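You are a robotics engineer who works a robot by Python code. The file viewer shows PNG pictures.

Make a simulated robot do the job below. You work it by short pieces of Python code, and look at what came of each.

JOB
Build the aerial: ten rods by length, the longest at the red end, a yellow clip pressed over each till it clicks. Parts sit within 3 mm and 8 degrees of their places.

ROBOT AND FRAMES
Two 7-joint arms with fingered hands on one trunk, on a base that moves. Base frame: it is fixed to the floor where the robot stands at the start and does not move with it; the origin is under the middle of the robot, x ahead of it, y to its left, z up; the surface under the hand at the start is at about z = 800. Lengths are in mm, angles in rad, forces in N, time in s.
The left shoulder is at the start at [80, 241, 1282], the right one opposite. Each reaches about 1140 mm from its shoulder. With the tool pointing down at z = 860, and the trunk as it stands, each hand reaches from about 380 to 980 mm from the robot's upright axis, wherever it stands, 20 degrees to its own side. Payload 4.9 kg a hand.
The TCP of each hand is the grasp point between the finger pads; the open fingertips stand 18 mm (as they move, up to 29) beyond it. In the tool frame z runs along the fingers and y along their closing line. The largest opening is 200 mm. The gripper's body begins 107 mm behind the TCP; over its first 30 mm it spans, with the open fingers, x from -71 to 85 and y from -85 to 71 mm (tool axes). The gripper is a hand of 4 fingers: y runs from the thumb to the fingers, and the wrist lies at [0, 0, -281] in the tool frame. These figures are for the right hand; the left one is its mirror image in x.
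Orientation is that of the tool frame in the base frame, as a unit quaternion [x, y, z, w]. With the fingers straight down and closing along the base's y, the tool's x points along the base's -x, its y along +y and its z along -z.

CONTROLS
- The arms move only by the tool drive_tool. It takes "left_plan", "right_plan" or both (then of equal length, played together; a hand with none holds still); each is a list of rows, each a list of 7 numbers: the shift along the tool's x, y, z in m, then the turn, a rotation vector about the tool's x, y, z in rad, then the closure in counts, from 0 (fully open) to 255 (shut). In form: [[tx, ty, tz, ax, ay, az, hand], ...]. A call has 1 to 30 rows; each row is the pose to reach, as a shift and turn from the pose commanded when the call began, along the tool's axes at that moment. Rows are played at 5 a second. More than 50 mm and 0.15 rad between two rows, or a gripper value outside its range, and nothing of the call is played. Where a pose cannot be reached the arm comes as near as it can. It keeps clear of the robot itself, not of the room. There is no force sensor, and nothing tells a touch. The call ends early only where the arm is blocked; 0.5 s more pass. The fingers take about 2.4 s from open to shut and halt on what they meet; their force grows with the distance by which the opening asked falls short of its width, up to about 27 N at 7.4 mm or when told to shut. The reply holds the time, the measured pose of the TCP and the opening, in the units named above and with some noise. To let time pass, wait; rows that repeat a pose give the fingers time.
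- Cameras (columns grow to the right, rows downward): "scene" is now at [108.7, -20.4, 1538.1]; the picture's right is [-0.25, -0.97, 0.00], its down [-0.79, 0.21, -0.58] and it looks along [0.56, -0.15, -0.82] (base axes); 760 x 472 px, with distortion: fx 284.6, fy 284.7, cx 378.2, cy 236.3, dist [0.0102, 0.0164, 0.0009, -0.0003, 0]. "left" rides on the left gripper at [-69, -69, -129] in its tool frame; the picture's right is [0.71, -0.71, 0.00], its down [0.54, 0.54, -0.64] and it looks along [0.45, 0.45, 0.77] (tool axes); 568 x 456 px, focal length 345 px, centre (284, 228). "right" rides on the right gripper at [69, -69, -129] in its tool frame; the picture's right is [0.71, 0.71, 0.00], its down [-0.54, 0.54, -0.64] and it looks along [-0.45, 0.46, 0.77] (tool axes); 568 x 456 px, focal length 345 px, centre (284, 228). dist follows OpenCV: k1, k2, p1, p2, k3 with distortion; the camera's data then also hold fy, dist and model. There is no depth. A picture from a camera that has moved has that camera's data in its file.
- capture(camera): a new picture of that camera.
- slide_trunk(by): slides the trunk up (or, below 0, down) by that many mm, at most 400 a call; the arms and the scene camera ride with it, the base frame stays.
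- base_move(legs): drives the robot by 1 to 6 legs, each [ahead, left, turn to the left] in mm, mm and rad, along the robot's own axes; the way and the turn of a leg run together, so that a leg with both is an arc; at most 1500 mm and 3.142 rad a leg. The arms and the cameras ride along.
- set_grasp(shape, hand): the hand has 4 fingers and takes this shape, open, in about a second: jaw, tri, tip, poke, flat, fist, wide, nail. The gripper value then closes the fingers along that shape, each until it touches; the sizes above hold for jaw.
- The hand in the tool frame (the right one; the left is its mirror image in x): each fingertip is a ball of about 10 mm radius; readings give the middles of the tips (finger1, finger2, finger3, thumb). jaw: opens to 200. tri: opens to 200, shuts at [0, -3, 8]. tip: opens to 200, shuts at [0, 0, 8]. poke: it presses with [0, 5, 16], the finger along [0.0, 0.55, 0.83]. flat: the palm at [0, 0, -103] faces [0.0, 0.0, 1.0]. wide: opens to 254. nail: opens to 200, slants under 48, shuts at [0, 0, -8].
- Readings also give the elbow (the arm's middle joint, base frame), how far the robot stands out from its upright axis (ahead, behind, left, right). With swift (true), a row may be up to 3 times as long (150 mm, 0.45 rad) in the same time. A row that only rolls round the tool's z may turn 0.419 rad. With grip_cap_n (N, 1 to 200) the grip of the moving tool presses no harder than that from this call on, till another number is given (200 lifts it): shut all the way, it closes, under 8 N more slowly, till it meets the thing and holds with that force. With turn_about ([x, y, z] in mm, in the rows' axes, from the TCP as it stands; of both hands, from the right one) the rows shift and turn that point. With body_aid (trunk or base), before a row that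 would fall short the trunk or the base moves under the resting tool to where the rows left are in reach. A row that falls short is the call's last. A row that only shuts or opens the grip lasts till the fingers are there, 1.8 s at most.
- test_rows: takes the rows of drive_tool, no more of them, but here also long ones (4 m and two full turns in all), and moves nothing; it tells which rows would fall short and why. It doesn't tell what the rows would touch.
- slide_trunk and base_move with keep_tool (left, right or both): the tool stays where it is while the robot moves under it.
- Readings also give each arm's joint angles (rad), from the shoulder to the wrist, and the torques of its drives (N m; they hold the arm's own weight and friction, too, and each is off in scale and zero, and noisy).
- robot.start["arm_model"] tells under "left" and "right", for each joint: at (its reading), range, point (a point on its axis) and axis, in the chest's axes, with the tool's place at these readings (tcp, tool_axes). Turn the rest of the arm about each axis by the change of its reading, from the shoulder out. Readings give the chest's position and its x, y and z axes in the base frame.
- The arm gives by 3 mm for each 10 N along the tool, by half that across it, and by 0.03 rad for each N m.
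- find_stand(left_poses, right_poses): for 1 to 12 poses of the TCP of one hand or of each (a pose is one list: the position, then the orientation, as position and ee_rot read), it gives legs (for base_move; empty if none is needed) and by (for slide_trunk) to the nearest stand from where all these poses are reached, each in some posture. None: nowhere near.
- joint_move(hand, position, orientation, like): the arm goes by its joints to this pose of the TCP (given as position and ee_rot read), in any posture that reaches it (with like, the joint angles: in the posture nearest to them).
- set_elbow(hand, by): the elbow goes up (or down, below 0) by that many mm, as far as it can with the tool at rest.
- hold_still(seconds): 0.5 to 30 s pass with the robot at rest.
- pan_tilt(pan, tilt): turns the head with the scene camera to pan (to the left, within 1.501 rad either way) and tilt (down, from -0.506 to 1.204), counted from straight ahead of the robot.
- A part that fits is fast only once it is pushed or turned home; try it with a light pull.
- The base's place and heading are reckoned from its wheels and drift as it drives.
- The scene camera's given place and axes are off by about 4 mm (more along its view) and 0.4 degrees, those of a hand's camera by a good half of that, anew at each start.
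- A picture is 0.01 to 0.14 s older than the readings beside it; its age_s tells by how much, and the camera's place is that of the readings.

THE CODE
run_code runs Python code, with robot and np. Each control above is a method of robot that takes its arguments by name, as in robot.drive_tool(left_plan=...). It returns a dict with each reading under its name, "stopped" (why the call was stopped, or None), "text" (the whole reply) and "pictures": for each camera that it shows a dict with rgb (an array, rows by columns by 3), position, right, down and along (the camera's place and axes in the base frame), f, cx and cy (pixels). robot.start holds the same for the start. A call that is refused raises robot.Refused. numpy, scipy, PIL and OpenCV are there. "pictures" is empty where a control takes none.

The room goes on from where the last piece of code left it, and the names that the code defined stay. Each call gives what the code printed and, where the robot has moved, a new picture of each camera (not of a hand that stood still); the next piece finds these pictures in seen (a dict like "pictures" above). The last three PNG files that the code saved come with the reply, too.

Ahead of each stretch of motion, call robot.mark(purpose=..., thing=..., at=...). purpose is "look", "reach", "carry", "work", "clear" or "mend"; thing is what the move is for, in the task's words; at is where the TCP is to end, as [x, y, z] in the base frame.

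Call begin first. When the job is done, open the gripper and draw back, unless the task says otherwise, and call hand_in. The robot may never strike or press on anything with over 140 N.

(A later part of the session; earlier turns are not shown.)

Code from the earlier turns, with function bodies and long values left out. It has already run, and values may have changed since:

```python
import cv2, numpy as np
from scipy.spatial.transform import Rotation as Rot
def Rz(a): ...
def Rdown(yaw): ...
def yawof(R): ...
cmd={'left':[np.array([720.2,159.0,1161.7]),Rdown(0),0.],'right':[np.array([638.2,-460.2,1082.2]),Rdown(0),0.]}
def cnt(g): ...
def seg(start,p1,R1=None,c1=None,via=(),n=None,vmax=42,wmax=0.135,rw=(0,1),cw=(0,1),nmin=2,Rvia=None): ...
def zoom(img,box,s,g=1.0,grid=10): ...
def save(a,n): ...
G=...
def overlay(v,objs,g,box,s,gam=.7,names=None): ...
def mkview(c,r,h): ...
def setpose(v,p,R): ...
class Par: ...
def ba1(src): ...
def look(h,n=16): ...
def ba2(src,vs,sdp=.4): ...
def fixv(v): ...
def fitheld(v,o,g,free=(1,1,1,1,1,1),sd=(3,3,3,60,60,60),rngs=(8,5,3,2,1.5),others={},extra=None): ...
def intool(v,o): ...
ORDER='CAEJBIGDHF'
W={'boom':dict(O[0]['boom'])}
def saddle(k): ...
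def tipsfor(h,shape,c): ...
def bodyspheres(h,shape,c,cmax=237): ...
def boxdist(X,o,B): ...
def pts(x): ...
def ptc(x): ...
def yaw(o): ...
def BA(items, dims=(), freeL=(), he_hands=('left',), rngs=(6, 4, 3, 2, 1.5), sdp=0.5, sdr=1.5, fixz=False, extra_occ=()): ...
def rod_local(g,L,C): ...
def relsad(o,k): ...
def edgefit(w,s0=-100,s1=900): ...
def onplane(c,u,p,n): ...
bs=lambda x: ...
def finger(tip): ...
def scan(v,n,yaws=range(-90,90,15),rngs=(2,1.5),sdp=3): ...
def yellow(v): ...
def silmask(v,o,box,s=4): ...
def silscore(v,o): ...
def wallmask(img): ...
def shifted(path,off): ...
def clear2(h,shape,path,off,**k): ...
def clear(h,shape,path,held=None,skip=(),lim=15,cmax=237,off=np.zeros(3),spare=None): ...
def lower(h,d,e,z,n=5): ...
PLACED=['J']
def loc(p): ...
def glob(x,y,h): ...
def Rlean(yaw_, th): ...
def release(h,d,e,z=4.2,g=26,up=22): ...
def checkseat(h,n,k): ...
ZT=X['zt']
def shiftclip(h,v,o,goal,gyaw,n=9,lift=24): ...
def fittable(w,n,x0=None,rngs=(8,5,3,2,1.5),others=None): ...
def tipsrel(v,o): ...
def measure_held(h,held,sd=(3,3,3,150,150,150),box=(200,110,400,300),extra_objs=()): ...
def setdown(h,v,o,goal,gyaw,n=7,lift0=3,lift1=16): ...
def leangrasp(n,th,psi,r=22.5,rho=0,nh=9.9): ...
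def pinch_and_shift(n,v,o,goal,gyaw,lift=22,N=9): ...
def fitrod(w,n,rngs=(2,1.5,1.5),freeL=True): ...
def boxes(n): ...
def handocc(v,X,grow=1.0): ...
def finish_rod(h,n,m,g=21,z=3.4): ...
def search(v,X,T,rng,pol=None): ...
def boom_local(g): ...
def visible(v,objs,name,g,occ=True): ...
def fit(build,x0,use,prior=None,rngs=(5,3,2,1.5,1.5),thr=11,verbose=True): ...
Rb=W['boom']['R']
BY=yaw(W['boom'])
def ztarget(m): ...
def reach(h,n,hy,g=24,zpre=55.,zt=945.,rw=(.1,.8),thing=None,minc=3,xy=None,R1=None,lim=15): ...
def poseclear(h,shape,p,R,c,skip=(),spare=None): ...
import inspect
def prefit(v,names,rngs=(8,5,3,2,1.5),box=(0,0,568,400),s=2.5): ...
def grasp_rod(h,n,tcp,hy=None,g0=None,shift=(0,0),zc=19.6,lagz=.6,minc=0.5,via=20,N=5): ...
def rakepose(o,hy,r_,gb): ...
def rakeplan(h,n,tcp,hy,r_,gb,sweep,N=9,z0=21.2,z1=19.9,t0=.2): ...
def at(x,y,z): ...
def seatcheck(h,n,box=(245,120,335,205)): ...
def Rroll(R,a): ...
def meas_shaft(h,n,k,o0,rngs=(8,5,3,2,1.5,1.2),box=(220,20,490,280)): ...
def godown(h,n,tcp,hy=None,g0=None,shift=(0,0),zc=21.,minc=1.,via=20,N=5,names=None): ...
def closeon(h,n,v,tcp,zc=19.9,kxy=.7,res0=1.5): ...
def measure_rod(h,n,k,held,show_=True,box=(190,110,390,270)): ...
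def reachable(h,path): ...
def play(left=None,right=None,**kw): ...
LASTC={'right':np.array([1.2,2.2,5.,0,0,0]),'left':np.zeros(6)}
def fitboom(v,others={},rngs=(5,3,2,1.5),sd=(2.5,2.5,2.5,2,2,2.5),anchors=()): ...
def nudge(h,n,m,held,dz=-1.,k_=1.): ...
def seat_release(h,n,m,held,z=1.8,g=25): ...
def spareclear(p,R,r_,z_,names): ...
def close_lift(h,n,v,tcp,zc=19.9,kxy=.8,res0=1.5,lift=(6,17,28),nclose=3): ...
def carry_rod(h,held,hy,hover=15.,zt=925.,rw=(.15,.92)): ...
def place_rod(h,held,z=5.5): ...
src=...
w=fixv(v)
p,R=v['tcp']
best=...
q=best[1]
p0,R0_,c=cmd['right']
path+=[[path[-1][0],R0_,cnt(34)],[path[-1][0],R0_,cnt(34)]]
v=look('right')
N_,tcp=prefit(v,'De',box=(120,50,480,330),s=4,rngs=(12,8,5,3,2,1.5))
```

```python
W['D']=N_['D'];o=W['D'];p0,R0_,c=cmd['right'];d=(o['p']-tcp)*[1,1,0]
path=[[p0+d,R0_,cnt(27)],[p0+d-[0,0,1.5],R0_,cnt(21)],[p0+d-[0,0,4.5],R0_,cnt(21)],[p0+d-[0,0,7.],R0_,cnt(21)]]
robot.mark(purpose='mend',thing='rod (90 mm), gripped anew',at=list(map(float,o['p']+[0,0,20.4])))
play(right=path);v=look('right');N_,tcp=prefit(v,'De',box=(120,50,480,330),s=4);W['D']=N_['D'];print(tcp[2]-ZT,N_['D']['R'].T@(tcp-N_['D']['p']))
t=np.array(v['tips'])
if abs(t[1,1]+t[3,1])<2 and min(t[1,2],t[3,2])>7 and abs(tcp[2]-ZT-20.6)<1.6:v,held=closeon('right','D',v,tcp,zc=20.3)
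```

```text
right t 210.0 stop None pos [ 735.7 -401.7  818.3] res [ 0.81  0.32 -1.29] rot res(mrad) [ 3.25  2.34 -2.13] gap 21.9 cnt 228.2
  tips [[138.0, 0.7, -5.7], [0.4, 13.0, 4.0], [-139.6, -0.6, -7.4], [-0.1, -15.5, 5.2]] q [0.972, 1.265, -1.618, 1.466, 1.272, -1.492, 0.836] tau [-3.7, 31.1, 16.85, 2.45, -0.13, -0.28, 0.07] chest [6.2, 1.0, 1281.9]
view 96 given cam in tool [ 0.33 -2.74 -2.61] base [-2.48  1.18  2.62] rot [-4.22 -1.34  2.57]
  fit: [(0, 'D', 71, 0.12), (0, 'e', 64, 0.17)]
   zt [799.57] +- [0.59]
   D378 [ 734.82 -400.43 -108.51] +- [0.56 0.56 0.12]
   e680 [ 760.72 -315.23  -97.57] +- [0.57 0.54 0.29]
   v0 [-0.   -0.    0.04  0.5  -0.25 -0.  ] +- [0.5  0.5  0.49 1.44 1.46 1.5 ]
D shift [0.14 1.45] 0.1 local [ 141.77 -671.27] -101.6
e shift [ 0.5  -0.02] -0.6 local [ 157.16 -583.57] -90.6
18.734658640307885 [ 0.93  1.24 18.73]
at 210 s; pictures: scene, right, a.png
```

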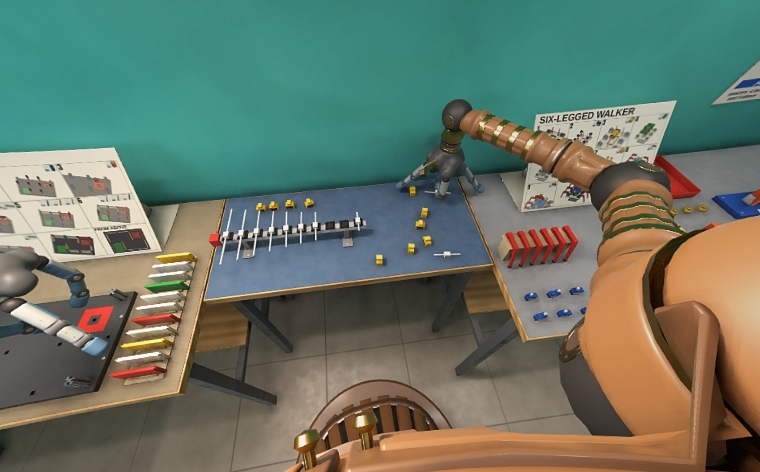

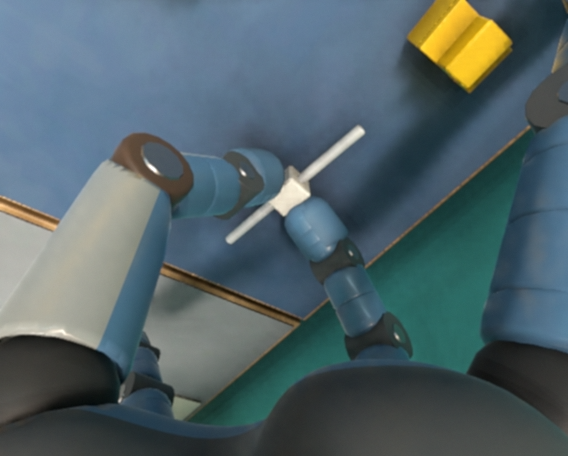

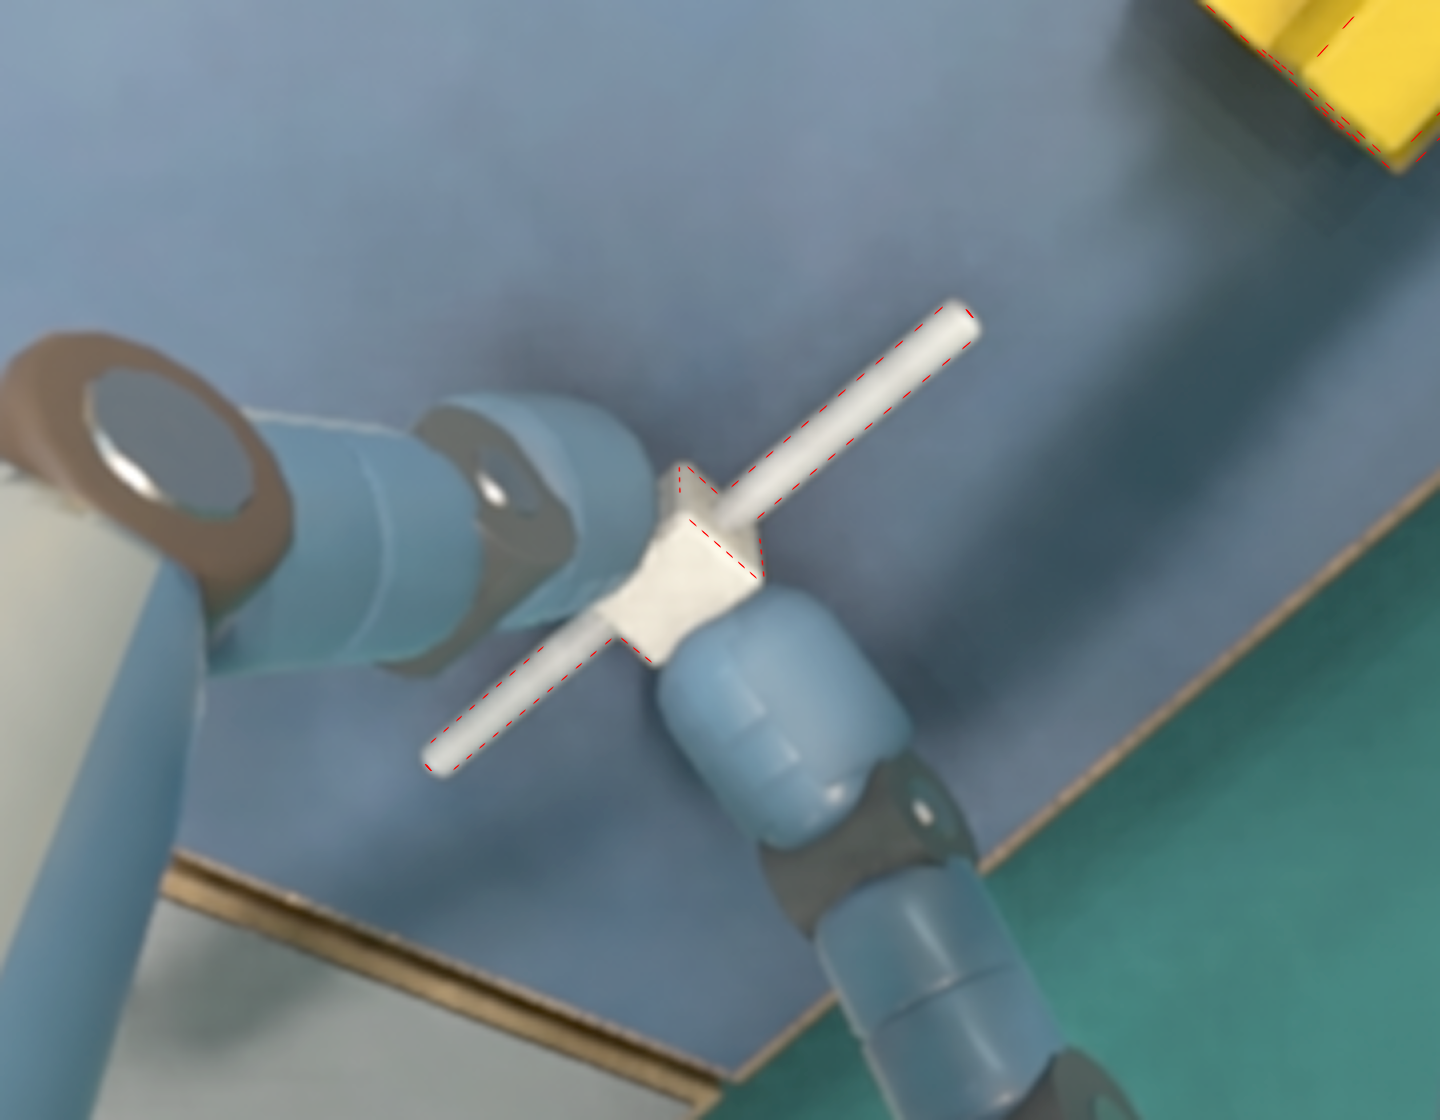

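```python
p0,R0_,c=cmd['right'];c=cnt(17.5);held=('D',*intool(v,dict(W['D'],p=W['D']['p']-[0,0,tcp[2]-v['tcp'][0][2]])));print(held[1])
robot.mark(purpose='carry',thing='rod (90 mm)',at=list(map(float,saddle(8)+[0,0,22])))
play(right=[[p0,R0_,c],[p0+[0,0,3],R0_,c],[p0+[0,0,9],R0_,c],[p0+[0,0,14],R0_,c]],grip_cap_n=10)
v=look('right');p,R=v['tcp'];o=fitheld(fixv(v),dict(W['D'],p=p+R@held[1],R=R@held[2]),G,rngs=(8,5,3,1.5),sd=(2,2,2,150,100,60));print('in tool',intool(v,o)[0],Rot.from_matrix(Rdown(0)@intool(v,o)[1]).as_euler('ZYX',degrees=True));tipsrel(v,o)
save(overlay(fixv(v),{'D':o},G,(200,100,400,260),6,.8),'a.png')
```

```text
[ 0.88 -1.18 18.74]
right t 211.1 stop None pos [ 734.5 -402.5  834.1] res [-0.39 -0.48  0.51] rot res(mrad) [ 1.62  1.17 -2.13] gap 20.7 cnt 232.7
  tips [[130.6, -0.3, -0.2], [0.4, 13.0, 4.0], [-129.6, 0.0, -0.4], [0.4, -16.2, 5.4]] q [0.977, 1.276, -1.602, 1.482, 1.279, -1.511, 0.841] tau [-3.58, 31.17, 16.78, 2.59, 0.04, -0.21, 0.07] chest [6.1, 1.0, 1281.9]
view 97 given cam in tool [ 1.45 -0.94 -0.9 ] base [-0.43  1.67  0.91] rot [-1.07 -0.47 -0.  ]
  fit: [(0, 'o', 70, 0.07)]
in tool [ 0.46 -0.01 19.97] [-0.38 -1.26  6.66]
  tip on part [ 0.32 14.77 14.35] [-2.18]
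  tip on part [  0.49 -14.39  16.34] [-1.95]
at 211 s; pictures: scene, right, a.png
```

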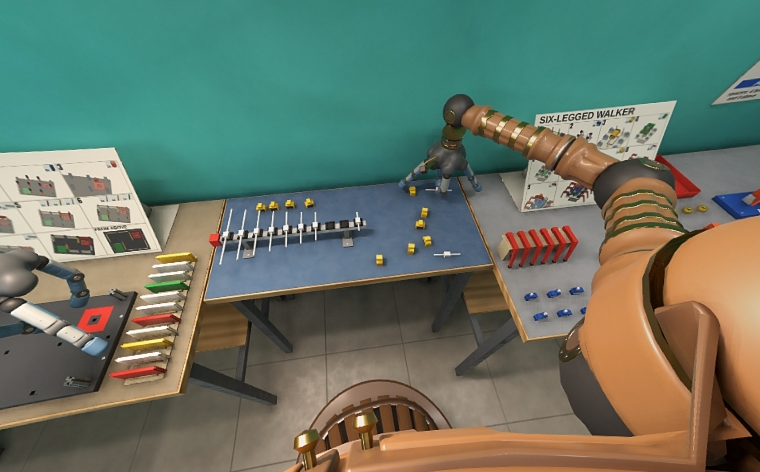

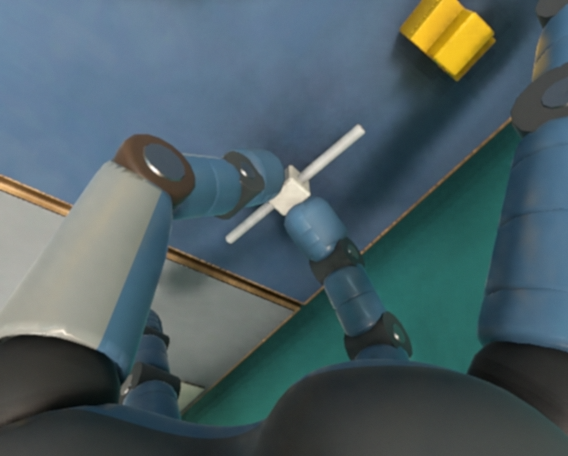

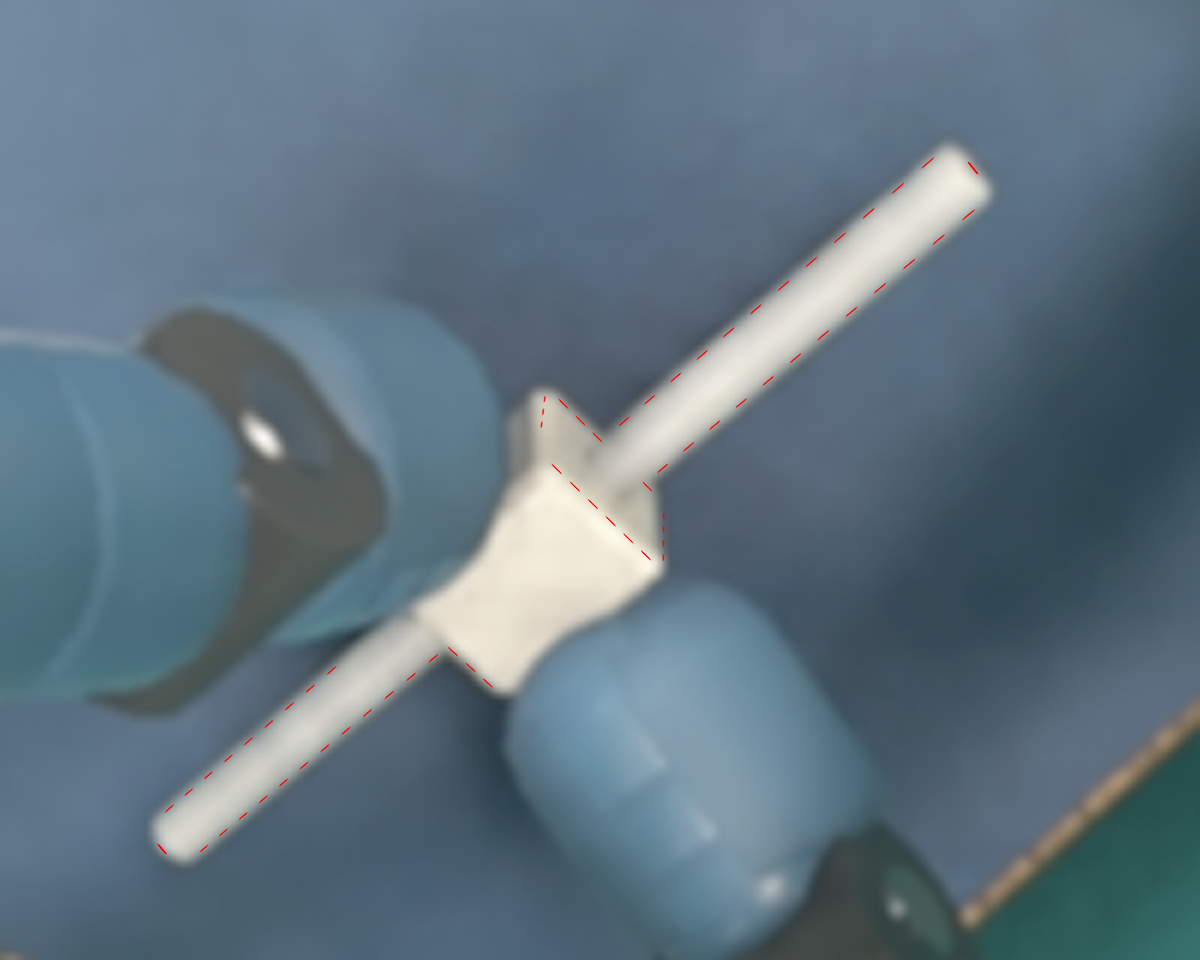

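```python
held=('D',*intool(v,o));W['D']=o;LASTC['right']=np.array([-2.5,-1,4.,0,0,0])
if carry_rod('right',held,BY,rw=(.27,.95)):m=place_rod('right',held,z=6.)
```

```text
right rows 24 clearance {'wall': (10.4, 0, (19, 48, -122)), 'table': (14.1, 0, (6, 0, 13)), 'e': (5.2, 0, (114, 0, 1)), 'G': (10.6, 23, (0, 18, 8)), 'boom': (10.7, 23, (-5, 0, 12))}
right t 216.2 stop None pos [643.9  -7.4 903.2] res [0.21 1.67 1.52] rot res(mrad) [ 5.88 -2.34 -3.39] gap 20.9 cnt 232.7
  tips [[130.6, -0.3, -0.2], [0.4, 13.0, 4.0], [-129.6, 0.0, -0.4], [0.4, -16.2, 5.4]] q [0.461, 1.388, -1.62, 1.763, 1.377, -1.553, -0.145] tau [-3.24, 30.01, 17.79, 1.29, -0.08, -0.13, 0.09] chest [5.1, 2.1, 1281.3]
view 98 given cam in tool [ 0.96 -0.76 -2.04] base [-1.05 -0.65  2.04] rot [-2.76  0.38 -2.41]
  boom fit 215 0.06 correction [-2.16 -2.18  3.76 -1.98 -0.23  0.3 ] others [(215, np.float64(0.0)), (215, np.float64(0.0)), (215, np.float64(0.0)), (167, np.float64(4.1)), (74, np.float64(4.2))]
  fit: [(0, 'o', 72, 0.33)]
D rel saddle [ 1.73 -0.51 19.66] [-0.86 -1.1   6.41] in tool [ 0.22  0.49 20.55] tips y -0.5 res z 1.5
right t 217.7 stop None pos [641.3  -8.  889.2] res [-0.73  0.36  1.18] rot res(mrad) [ 2.   -0.1  -4.23] gap 19.1 cnt 232.7
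  tips [[120.7, -0.4, 4.6], [-0.5, 13.7, 6.3], [-121.4, -0.1, 4.3], [-0.1, -14.9, 5.9]] q [0.459, 1.377, -1.642, 1.758, 1.363, -1.534, -0.159] tau [-2.66, 28.91, 17.97, 1.66, 0.02, -0.26, 0.09] chest [4.8, 3.2, 1284.2]
view 99 given cam in tool [ 1.18 -0.2  -0.83] base [-1.2  -0.08  0.83] rot [ 0.07 -0.76  0.61]
  boom fit 197 0.06 correction [-2.24 -1.04  4.3  -0.73 -0.19  3.  ] others [(197, np.float64(0.0)), (197, np.float64(0.0)), (197, np.float64(0.0)), (154, np.float64(3.1)), (76, np.float64(5.8))]
  fit: [(0, 'o', 70, 0.28)]
D rel saddle [-1.32 -0.55  6.  ] [ 0.22 -0.41  4.24] in tool [ 0.61  0.05 20.77] tips y 0.5 res z 1.2
at 218 s; pictures: scene, right, a.png
```

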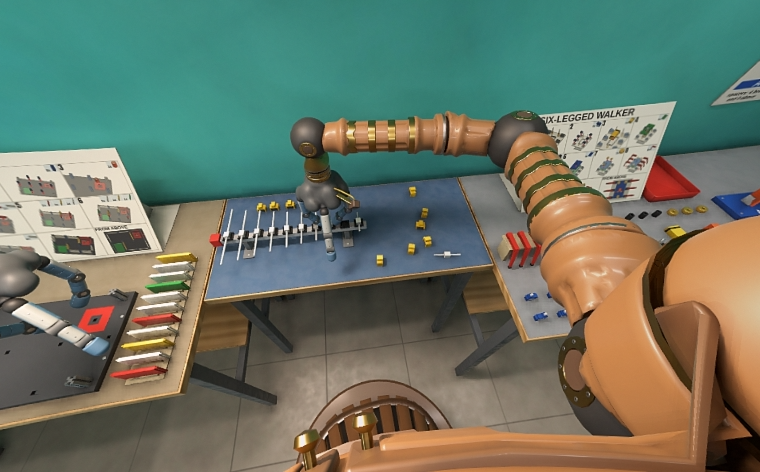

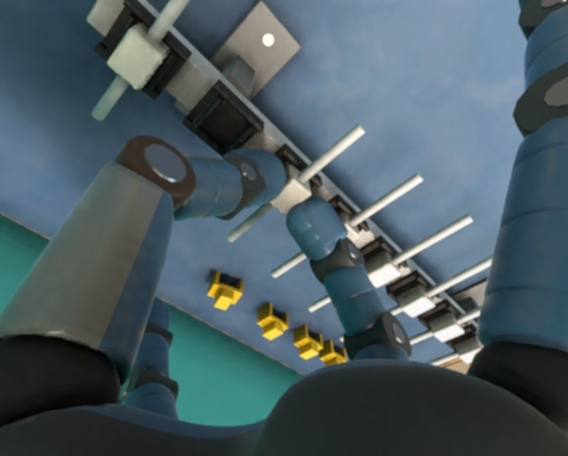

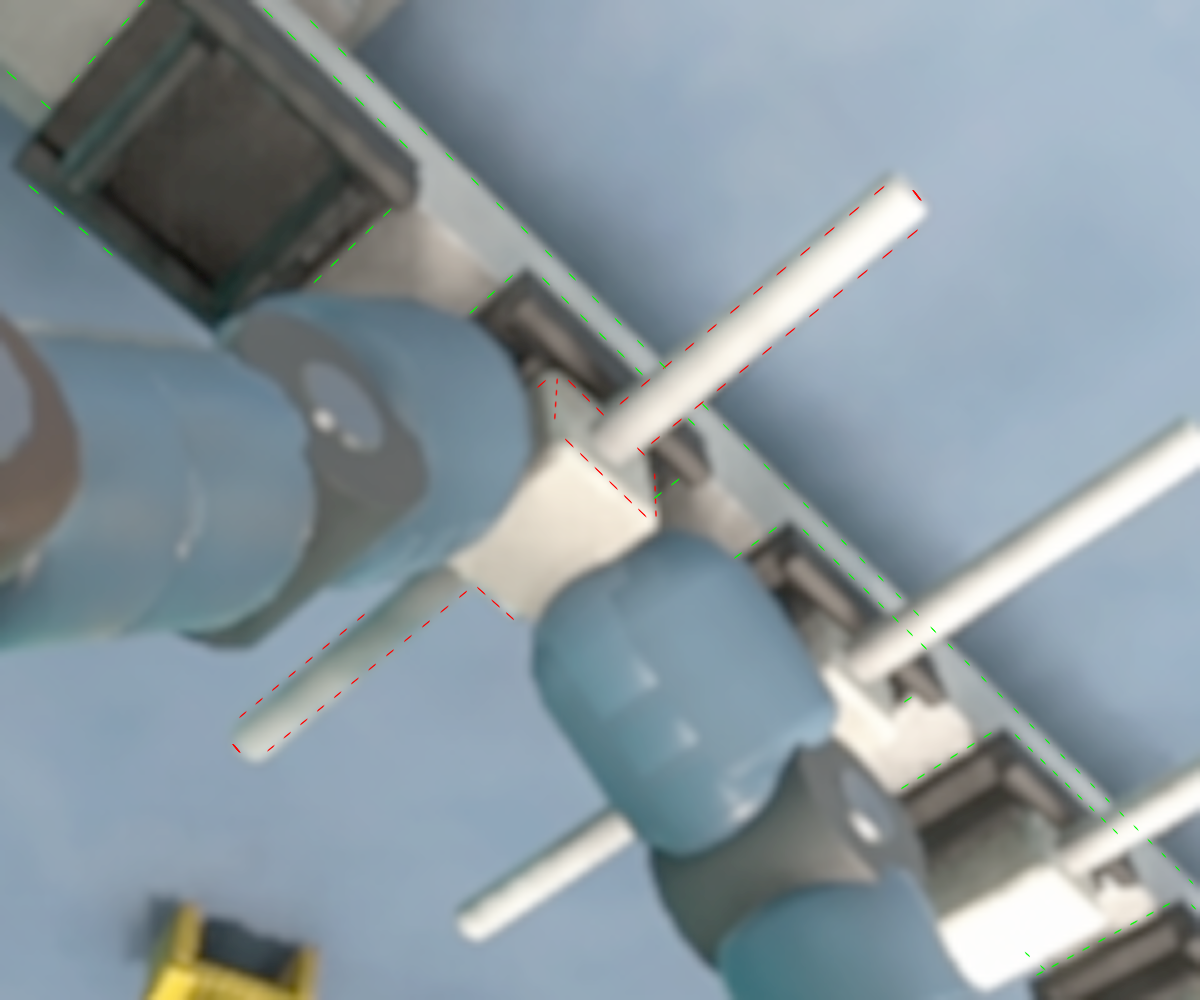

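```python
w=m[0]
for n in 'FG':
    q=fitheld(w,W[n],G,rngs=(4,3,2,1.5),sd=(2,2,2,100,60,60),others={**{m_:W[m_] for m_ in PLACED if m_!=n},'boom':W['boom']});print(n,relsad(q,ORDER.index(n)+1))
m=nudge('right','D',m,held,dz=-.8,k_=.9)
m,ok=seat_release('right','D',m,held,z=1.5,g=30);print(ok)
```

```text
fit: [(0, 'o', 78, 0.16)]
F (array([-0.61,  0.43,  1.97]), array([-0.07, -0.28, -1.35]))
  fit: [(0, 'o', 62, 0.08)]
G (array([-0.92, -0.28,  1.91]), array([-0.77, -1.05, -0.11]))
right t 218.6 stop None pos [643.5  -8.2 888.7] res [ 0.24 -0.19  1.48] rot res(mrad) [ 2.   -0.1   3.64] gap 15.0 cnt 232.7
  tips [[132.3, -0.3, -3.5], [0.2, 15.3, 8.2], [-132.7, 0.4, -3.5], [0.3, -17.0, 7.8]] q [0.459, 1.375, -1.642, 1.752, 1.363, -1.532, -0.164] tau [-3.14, 29.7, 18.0, 2.38, -0.17, -0.28, 0.22] chest [4.8, 3.2, 1284.2]
view 100 given cam in tool [ 1.59  1.37 -0.63] base [-1.44  1.52  0.63] rot [-0.58 -0.54 -1.23]
  boom fit 198 0.07 correction [-2.76 -1.    4.1  -0.35 -0.35 -0.78] others [(198, np.float64(0.0)), (198, np.float64(0.0)), (198, np.float64(0.0)), (158, np.float64(4.3)), (72, np.float64(4.3))]
  fit: [(0, 'o', 74, 0.27)]
D rel saddle [-1.07 -1.32  5.22] [1.09 3.83 6.43] in tool [ 2.59 -0.48 20.8 ] tips y 0.25 res z 1.5
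too far off
False
at 219 s; pictures: scene, right, a.png
```

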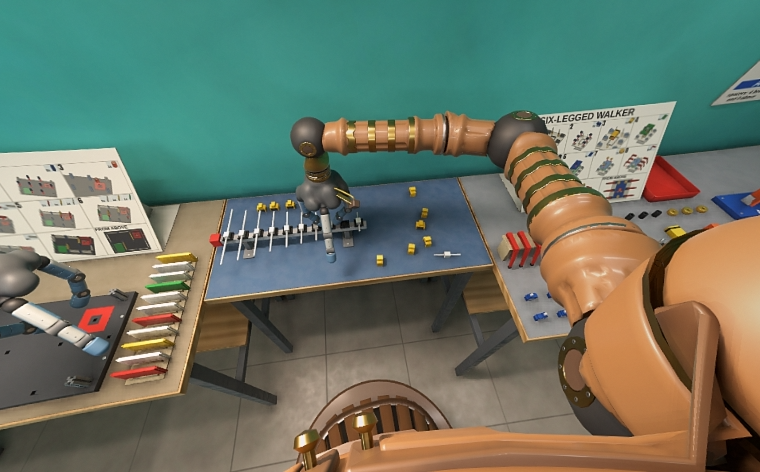

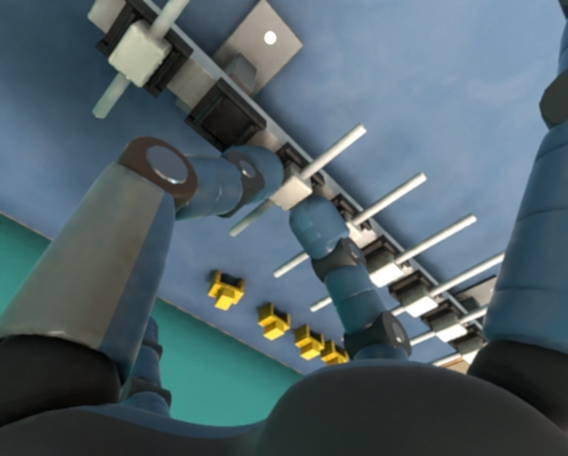

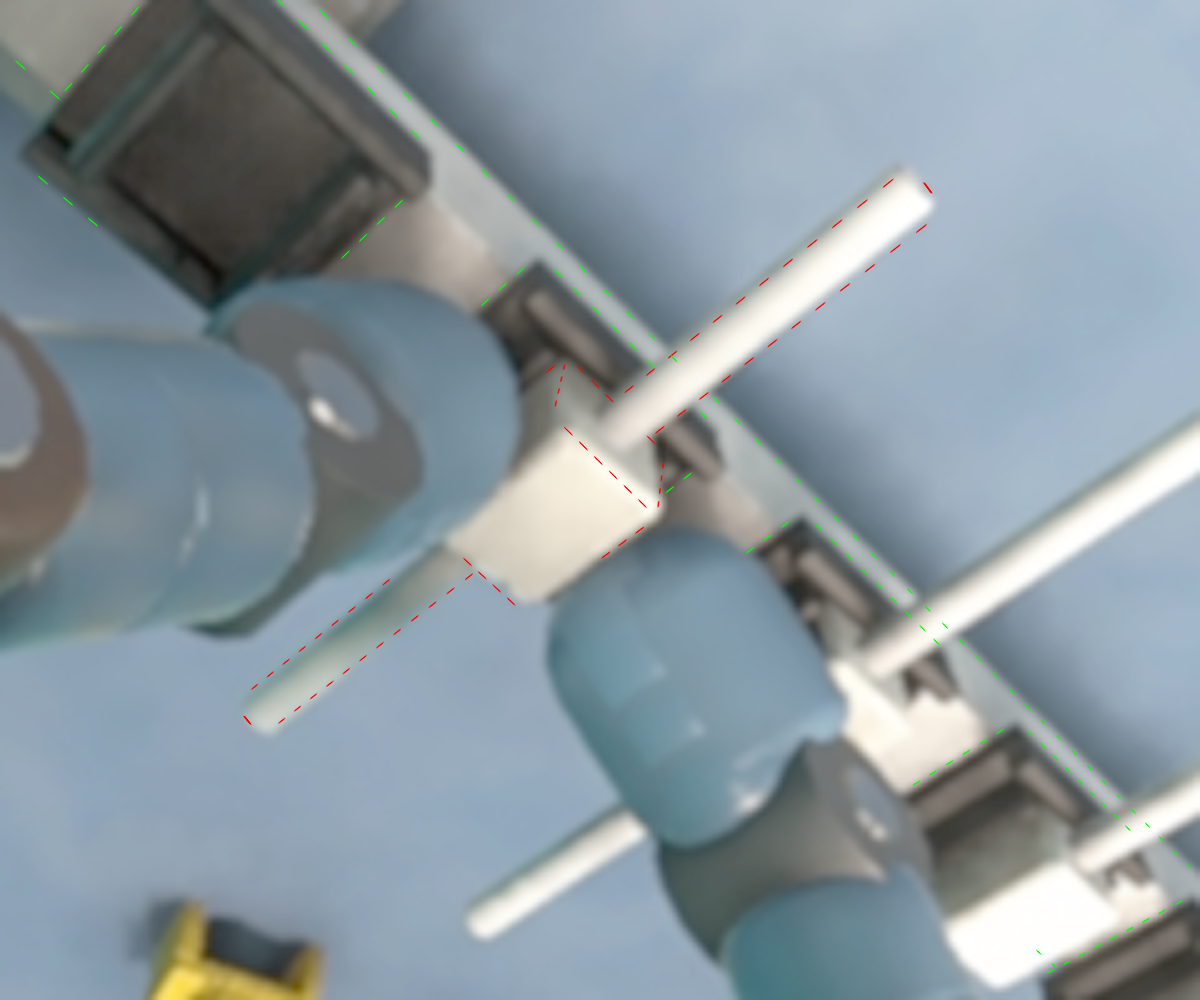

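```python
held=('D',*intool(m[0],m[1]));p0,R0_,c=cmd['right']
robot.mark(purpose='mend',thing='rod (90 mm), grip firmed',at=list(map(float,p0)))
play(right=[[p0,R0_,cnt(10)],[p0+[0,0,1.],R0_,cnt(10)]],grip_cap_n=200)
m=measure_rod('right','D',8,held,box=(180,90,420,290))
```

```text
right t 219.7 stop None pos [642.7  -7.5 889.4] res [-0.56  0.51  1.18] rot res(mrad) [ 1.89 -2.1   3.64] gap 15.0 cnt 242.2
  tips [[121.4, -0.3, 4.0], [-0.1, 9.3, 4.7], [-121.6, -0.3, 3.0], [0.2, -11.3, 4.2]] q [0.459, 1.375, -1.641, 1.754, 1.363, -1.532, -0.162] tau [-2.38, 28.85, 16.55, 0.81, -0.1, -0.5, 0.02] chest [4.6, 3.4, 1284.3]
view 101 given cam in tool [-0.63  0.88 -1.77] base [0.72 0.81 1.78] rot [ 0.02 -0.31 -4.14]
  boom fit 200 0.07 correction [-2.2  -0.67  4.85  0.38 -0.38 -0.89] others [(199, np.float64(0.0)), (199, np.float64(0.0)), (199, np.float64(0.0)), (199, np.float64(0.0)), (164, np.float64(4.3))]
  fit: [(0, 'o', 55, 0.19)]
D rel saddle [-0.73 -0.2   6.28] [1.12 2.3  5.11] in tool [ 1.74 -0.55 21.22] tips y 0.1 res z 1.2
at 220 s; pictures: scene, a.png
```

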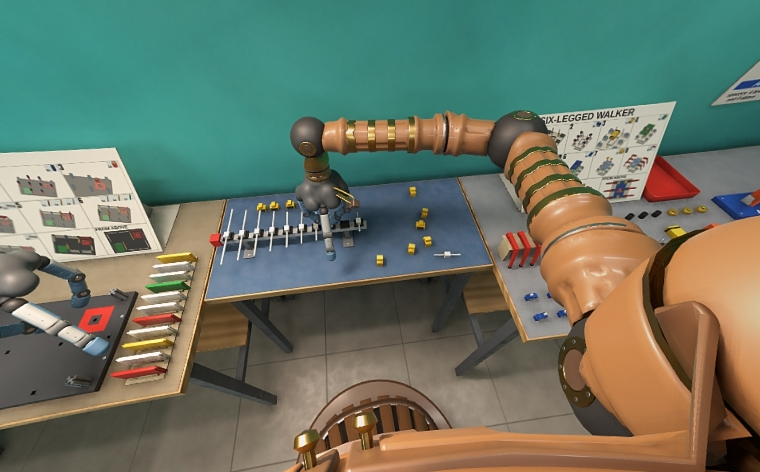

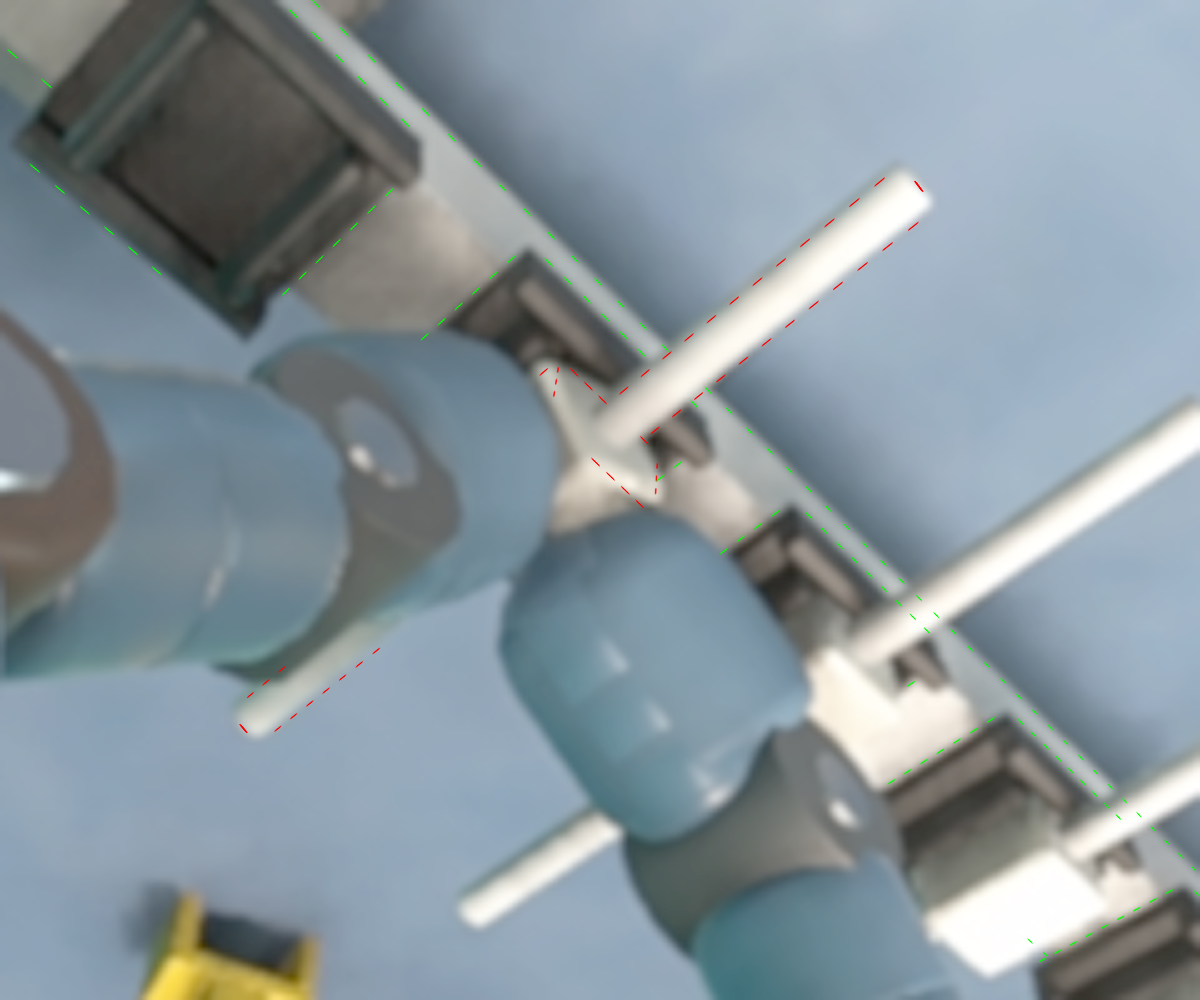

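```python
w,o,d,e=m;oth={m_:W[m_] for m_ in PLACED};box=(255,140,335,220);ims=[zoom(w['rgb'],box,9,1.)]
for r0 in (0,15,-15):
    Ro=Rb@Rot.from_euler('ZYX',[1,2,r0],degrees=True).as_matrix();ax=o['p']+o['R']@[0,0,7]
    q=fitheld(w,dict(o,p=ax-Ro@[0,0,7],R=Ro),G,rngs=(3,2,1.5,1.2),sd=(2,2,2,200,100,60),others=dict(oth,boom=W['boom']));print(r0,relsad(q,8),intool(w,q)[0])
    ims.append(overlay(w,{'D':q},G,box,9,1.))
save(np.vstack([np.hstack(ims[:2]),np.hstack(ims[2:])]),'a.png')
```

```text
fit: [(0, 'o', 50, 0.17)]
0 (array([-0.27,  0.84,  4.03]), array([ 0.03,  0.17, -9.58])) [ 1.02 -1.31 23.41]
  fit: [(0, 'o', 50, 0.18)]
15 (array([-0.41,  0.47,  4.83]), array([0.42, 0.95, 5.45])) [ 1.23  0.15 22.68]
  fit: [(0, 'o', 47, 0.18)]
-15 (array([-0.67, -0.12,  6.07]), array([  1.01,   2.16, -13.78])) [ 1.66 -2.76 21.25]
at 220 s; pictures: a.png
```

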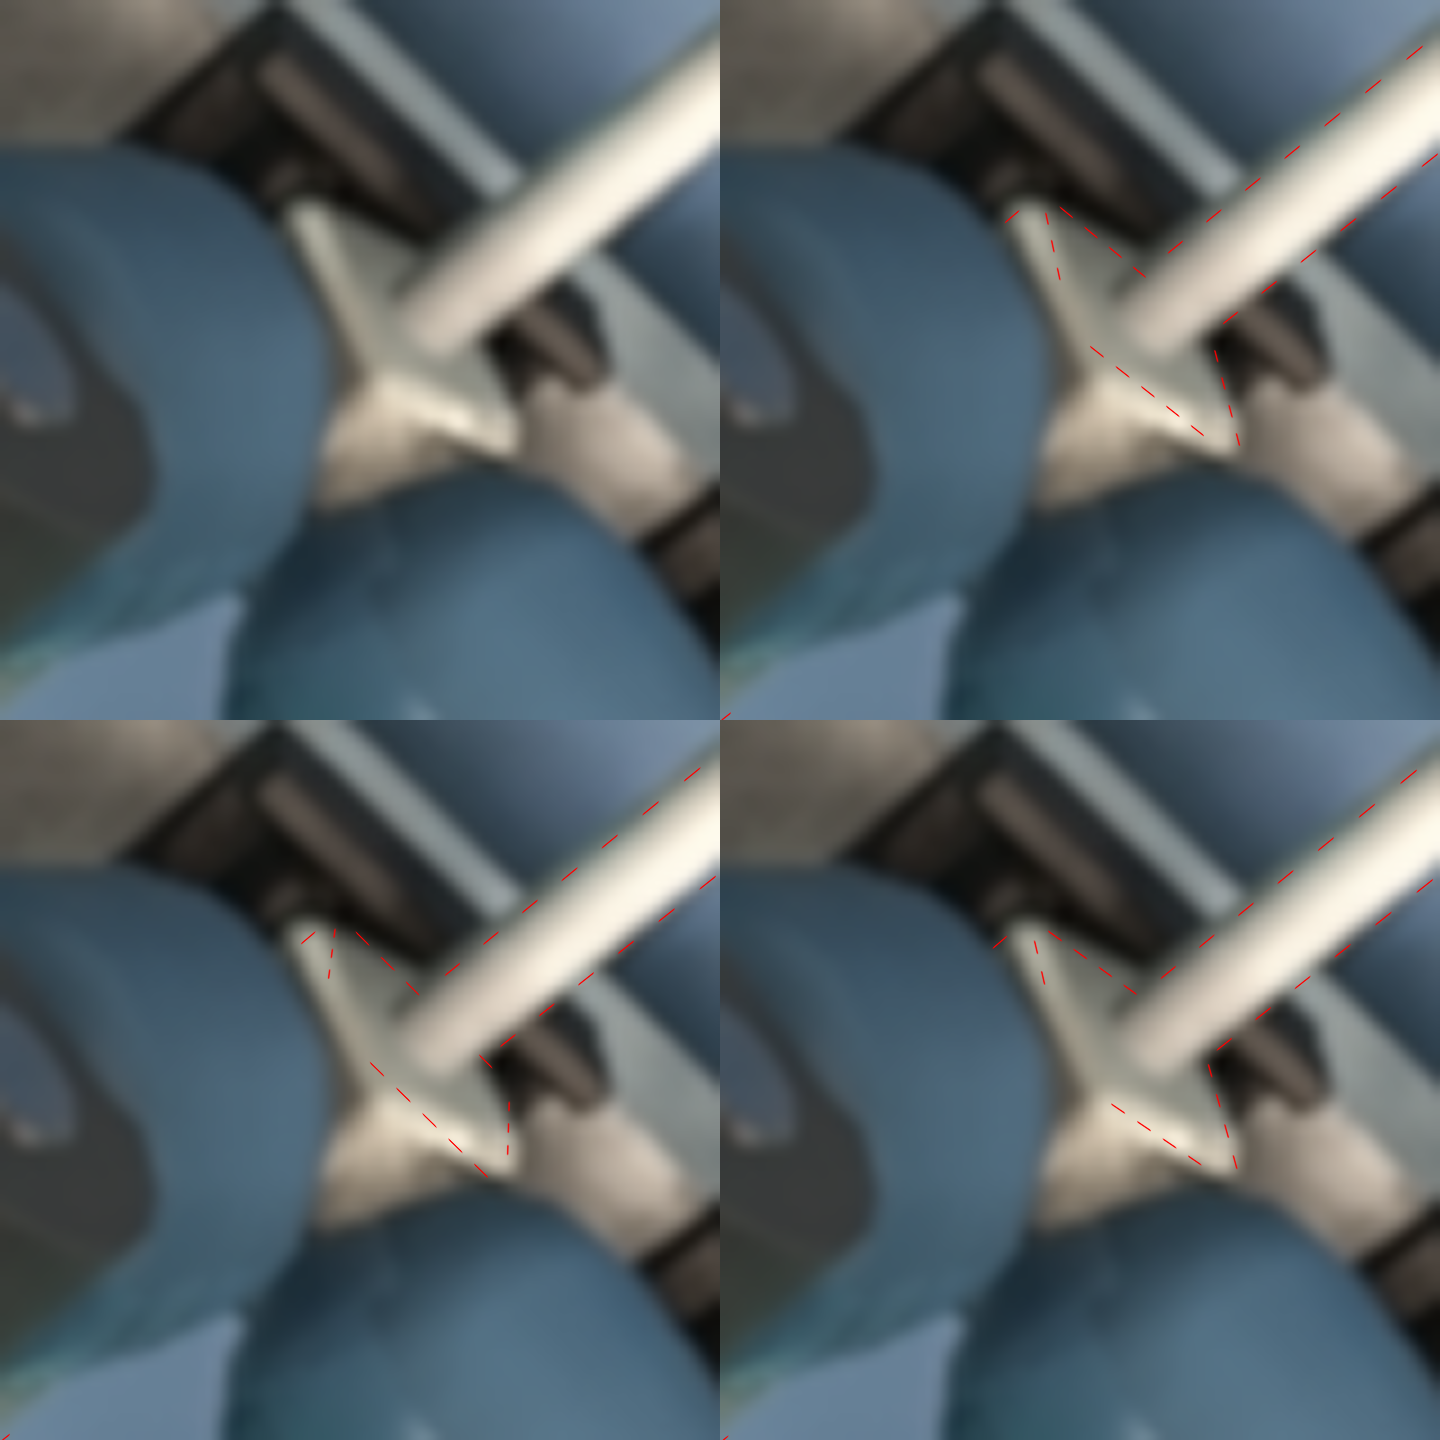

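```python
p0,R0_,c=cmd['right']
path=[[p0+[0,0,1],R0_,cnt(26)],[p0+[0,0,3],R0_,cnt(26)],[p0+[0,0,9],R0_,cnt(26)],[p0+[0,0,17],R0_,cnt(26)]]
robot.mark(purpose='mend',thing='rod (90 mm), rolled in its saddle',at=list(map(float,path[-1][0])))
play(right=path,grip_cap_n=200)
def seatcheck(h,n,box=(250,125,340,210),r0s=(0,-15,-30,15,30)):
    k=ORDER.index(n)+1;v=look(h,24);oth={m_:W[m_] for m_ in PLACED if m_!=n}
    w=fitboom(v,dict(oth,o=dict(W[n],p=saddle(k)+[0,0,2],R=Rb)));res=[]
    for r0 in r0s:
        o=dict(W[n],R=Rb@Rot.from_euler('x',r0,degrees=True).as_matrix());o['p']=saddle(k)+[0,0,8+abs(r0)/12]-o['R']@[0,0,7]
        o=fitheld(w,o,G,rngs=(5,3,2,1.5,1.2),sd=(2,2,2,200,80,80),others=dict(oth,boom=W['boom']));print(r0,relsad(o,k));res.append((fit.n*(1-fit.q),o))
    res.sort(key=lambda t:-t[0])
    ims=[zoom(v['rgb'],box,8,1.)]+[overlay(w,{n:o},G,box,8,1.) for _,o in res[:3]]
    save(np.vstack([np.hstack(ims[:2]),np.hstack(ims[2:])]),'a.png');return w,res[0][1]
w,o=seatcheck('right','D')
```

```text
right t 221.0 stop None pos [642.5  -6.6 905.4] res [-0.76  1.41  0.18] rot res(mrad) [ 1.89 -2.1  -0.35] gap 25.7 cnt 221.8
  tips [[141.0, -0.5, -9.2], [0.7, 20.5, 6.8], [-144.0, 0.1, -11.2], [-0.6, -20.9, 7.5]] q [0.457, 1.391, -1.618, 1.763, 1.381, -1.555, -0.157] tau [-2.75, 30.38, 18.11, 0.91, 0.02, -0.35, 0.24] chest [4.8, 3.2, 1284.2]
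view 102 given cam in tool [ 0.99 -0.5  -1.28] base [-1.04 -0.39  1.28] rot [0.02 0.42 1.48]
  boom fit 222 0.07 correction [-2.1  -1.61  4.94 -0.64 -0.08  2.43] others [(222, np.float64(0.0)), (222, np.float64(0.0)), (222, np.float64(0.0)), (184, np.float64(4.6)), (108, np.float64(2.5))]
  fit: [(0, 'o', 70, 0.17)]
0 (array([-0.01,  1.  ,  2.11]), array([ -1.32,  -2.56, -11.25]))
  fit: [(0, 'o', 74, 0.2)]
-15 (array([-0.09,  0.76,  2.6 ]), array([ -1.11,  -1.98, -26.39]))
  fit: [(0, 'o', 76, 0.2)]
-30 (array([-0.16,  0.45,  2.9 ]), array([ -1.27,  -1.55, -27.63]))
  fit: [(0, 'o', 66, 0.16)]
15 (array([-0.02,  1.01,  2.21]), array([-1.21, -2.45, -3.05]))
  fit: [(0, 'o', 64, 0.12)]
30 (array([0.04, 1.39, 1.5 ]), array([-1.52, -3.41, 50.7 ]))
at 221 s; pictures: scene, right, a.png
```

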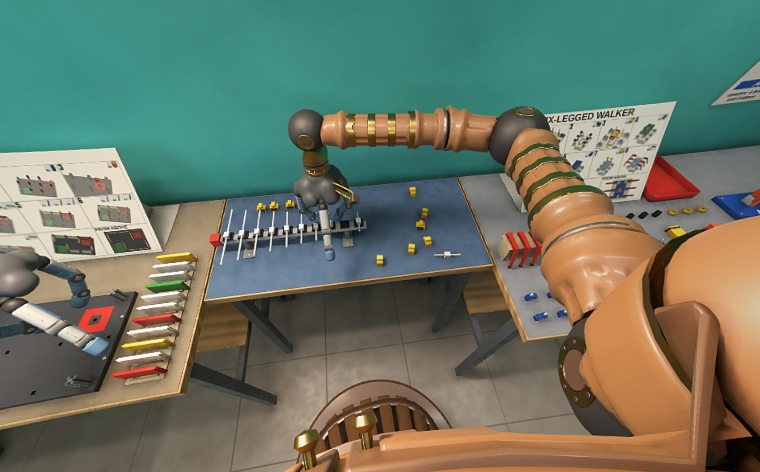

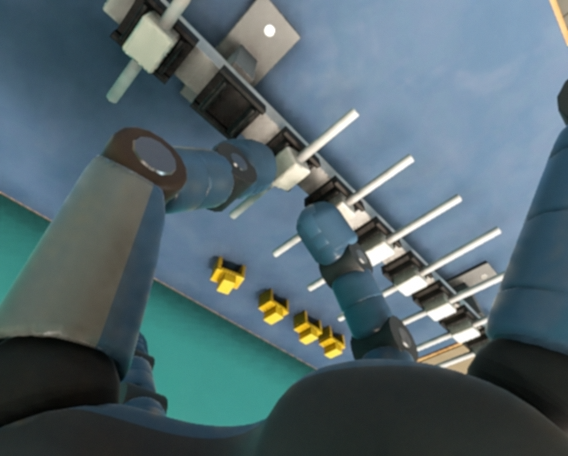

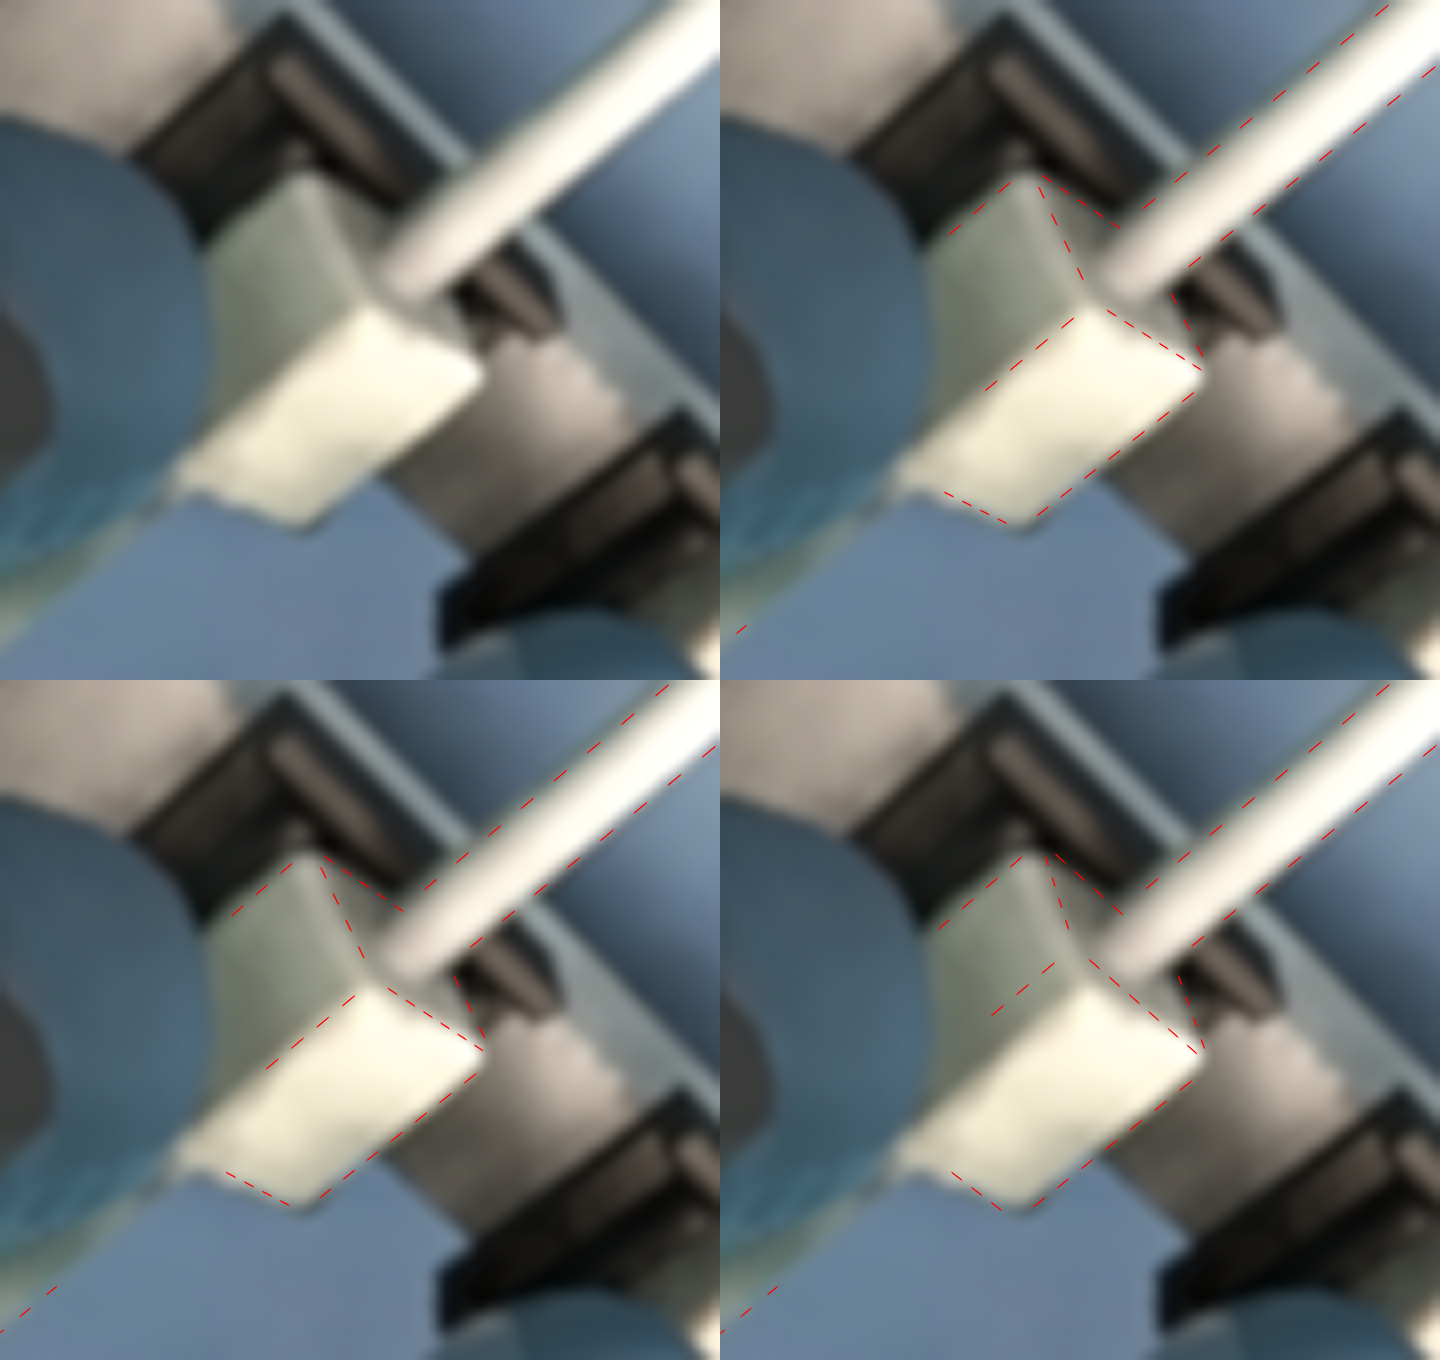

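```python
W['D']=o;p0,R0_,c=cmd['right'];off=p0-w['tcp'][0];print(off)
R0_=Rdown(BY);piv=o['p']+o['R']@[28,0,7];print(Rb.T@(piv-saddle(8)));piv=saddle(8)+Rb@[28,0,10.];R1=Rroll(R0_,-4);tg=piv-R1@[0,0,8]+off+[0,0,0.]
path=seg(cmd['right'],tg,R1,cnt(17),via=[np.r_[tg[:2],p0[2]+2],np.r_[tg[:2],p0[2]]],n=7,cw=(0,.3),rw=(0,.5))
c1=clear('right','tip',path,off=off)
R2=Rroll(R0_,28);print(poseclear('right','tip',piv-[0,0,3]-R2@[0,0,8],R2,cnt(24),skip=('D',)))
if c1>1.5 and reachable('right',[path[-1],[piv-R2@[0,0,8]+off,R2,cnt(14)]]):
    robot.mark(purpose='mend',thing='rod (90 mm), rolled in its saddle',at=list(map(float,tg-off)))
    r=play(right=path,grip_cap_n=200)
    exec(inspect.getsource(meas_shaft).replace('[-28,0,7]','[xs,0,7]').replace('box=(220,20,490,280)','box=(220,20,490,280),xs=28'))
    w,o=meas_shaft('right','D',8,W['D'])
```

```text
[ 2.86  0.2  -5.11]
[27.82 -0.17 10.66]
right rows 7 clearance {'D': (6.1, 6, (0, -18, 8)), 'G': (4.5, 6, (0, 29, -4)), 'boom': (6.7, 6, (0, 18, 8))}
{'boom': 4.4, 'F': 3.4}
right t 222.8 stop None pos [669.6 -10.8 880.9] res [-0.85  0.87  1.32] rot res(mrad) [ 3.79  1.44 -2.83] gap 17.5 cnt 233.3
  tips [[145.0, 0.1, -12.9], [0.5, 18.2, 8.1], [-145.5, -0.3, -13.1], [0.2, -17.4, 8.2]] q [0.398, 1.401, -1.655, 1.637, 1.382, -1.56, -0.194] tau [-3.05, 31.61, 18.0, 0.68, -0.23, -0.42, 0.21] chest [5.9, 1.8, 1280.2]
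view 103 given cam in tool [ 1.05  0.16 -0.7 ] base [-1.01  0.33  0.69] rot [1.09 1.44 3.07]
  boom fit 145 0.13 correction [-1.74 -0.67  4.36  1.33 -1.18  3.27] others [(145, np.float64(0.0)), (145, np.float64(0.0)), (145, np.float64(0.0)), (128, np.float64(2.5)), (71, np.float64(1.8))]
  fit: [(0, 'o', 100, 0.16)]
(array([-0.2 ,  0.35,  3.48]), array([ -0.45,  -0.99, -25.87]))
shaft at -28 [27.79  0.13 10.97]
ball [27.7  18.61  9.29]
ball [ 28.02 -16.92  11.5 ]
at 223 s; pictures: scene, right, a.png
```

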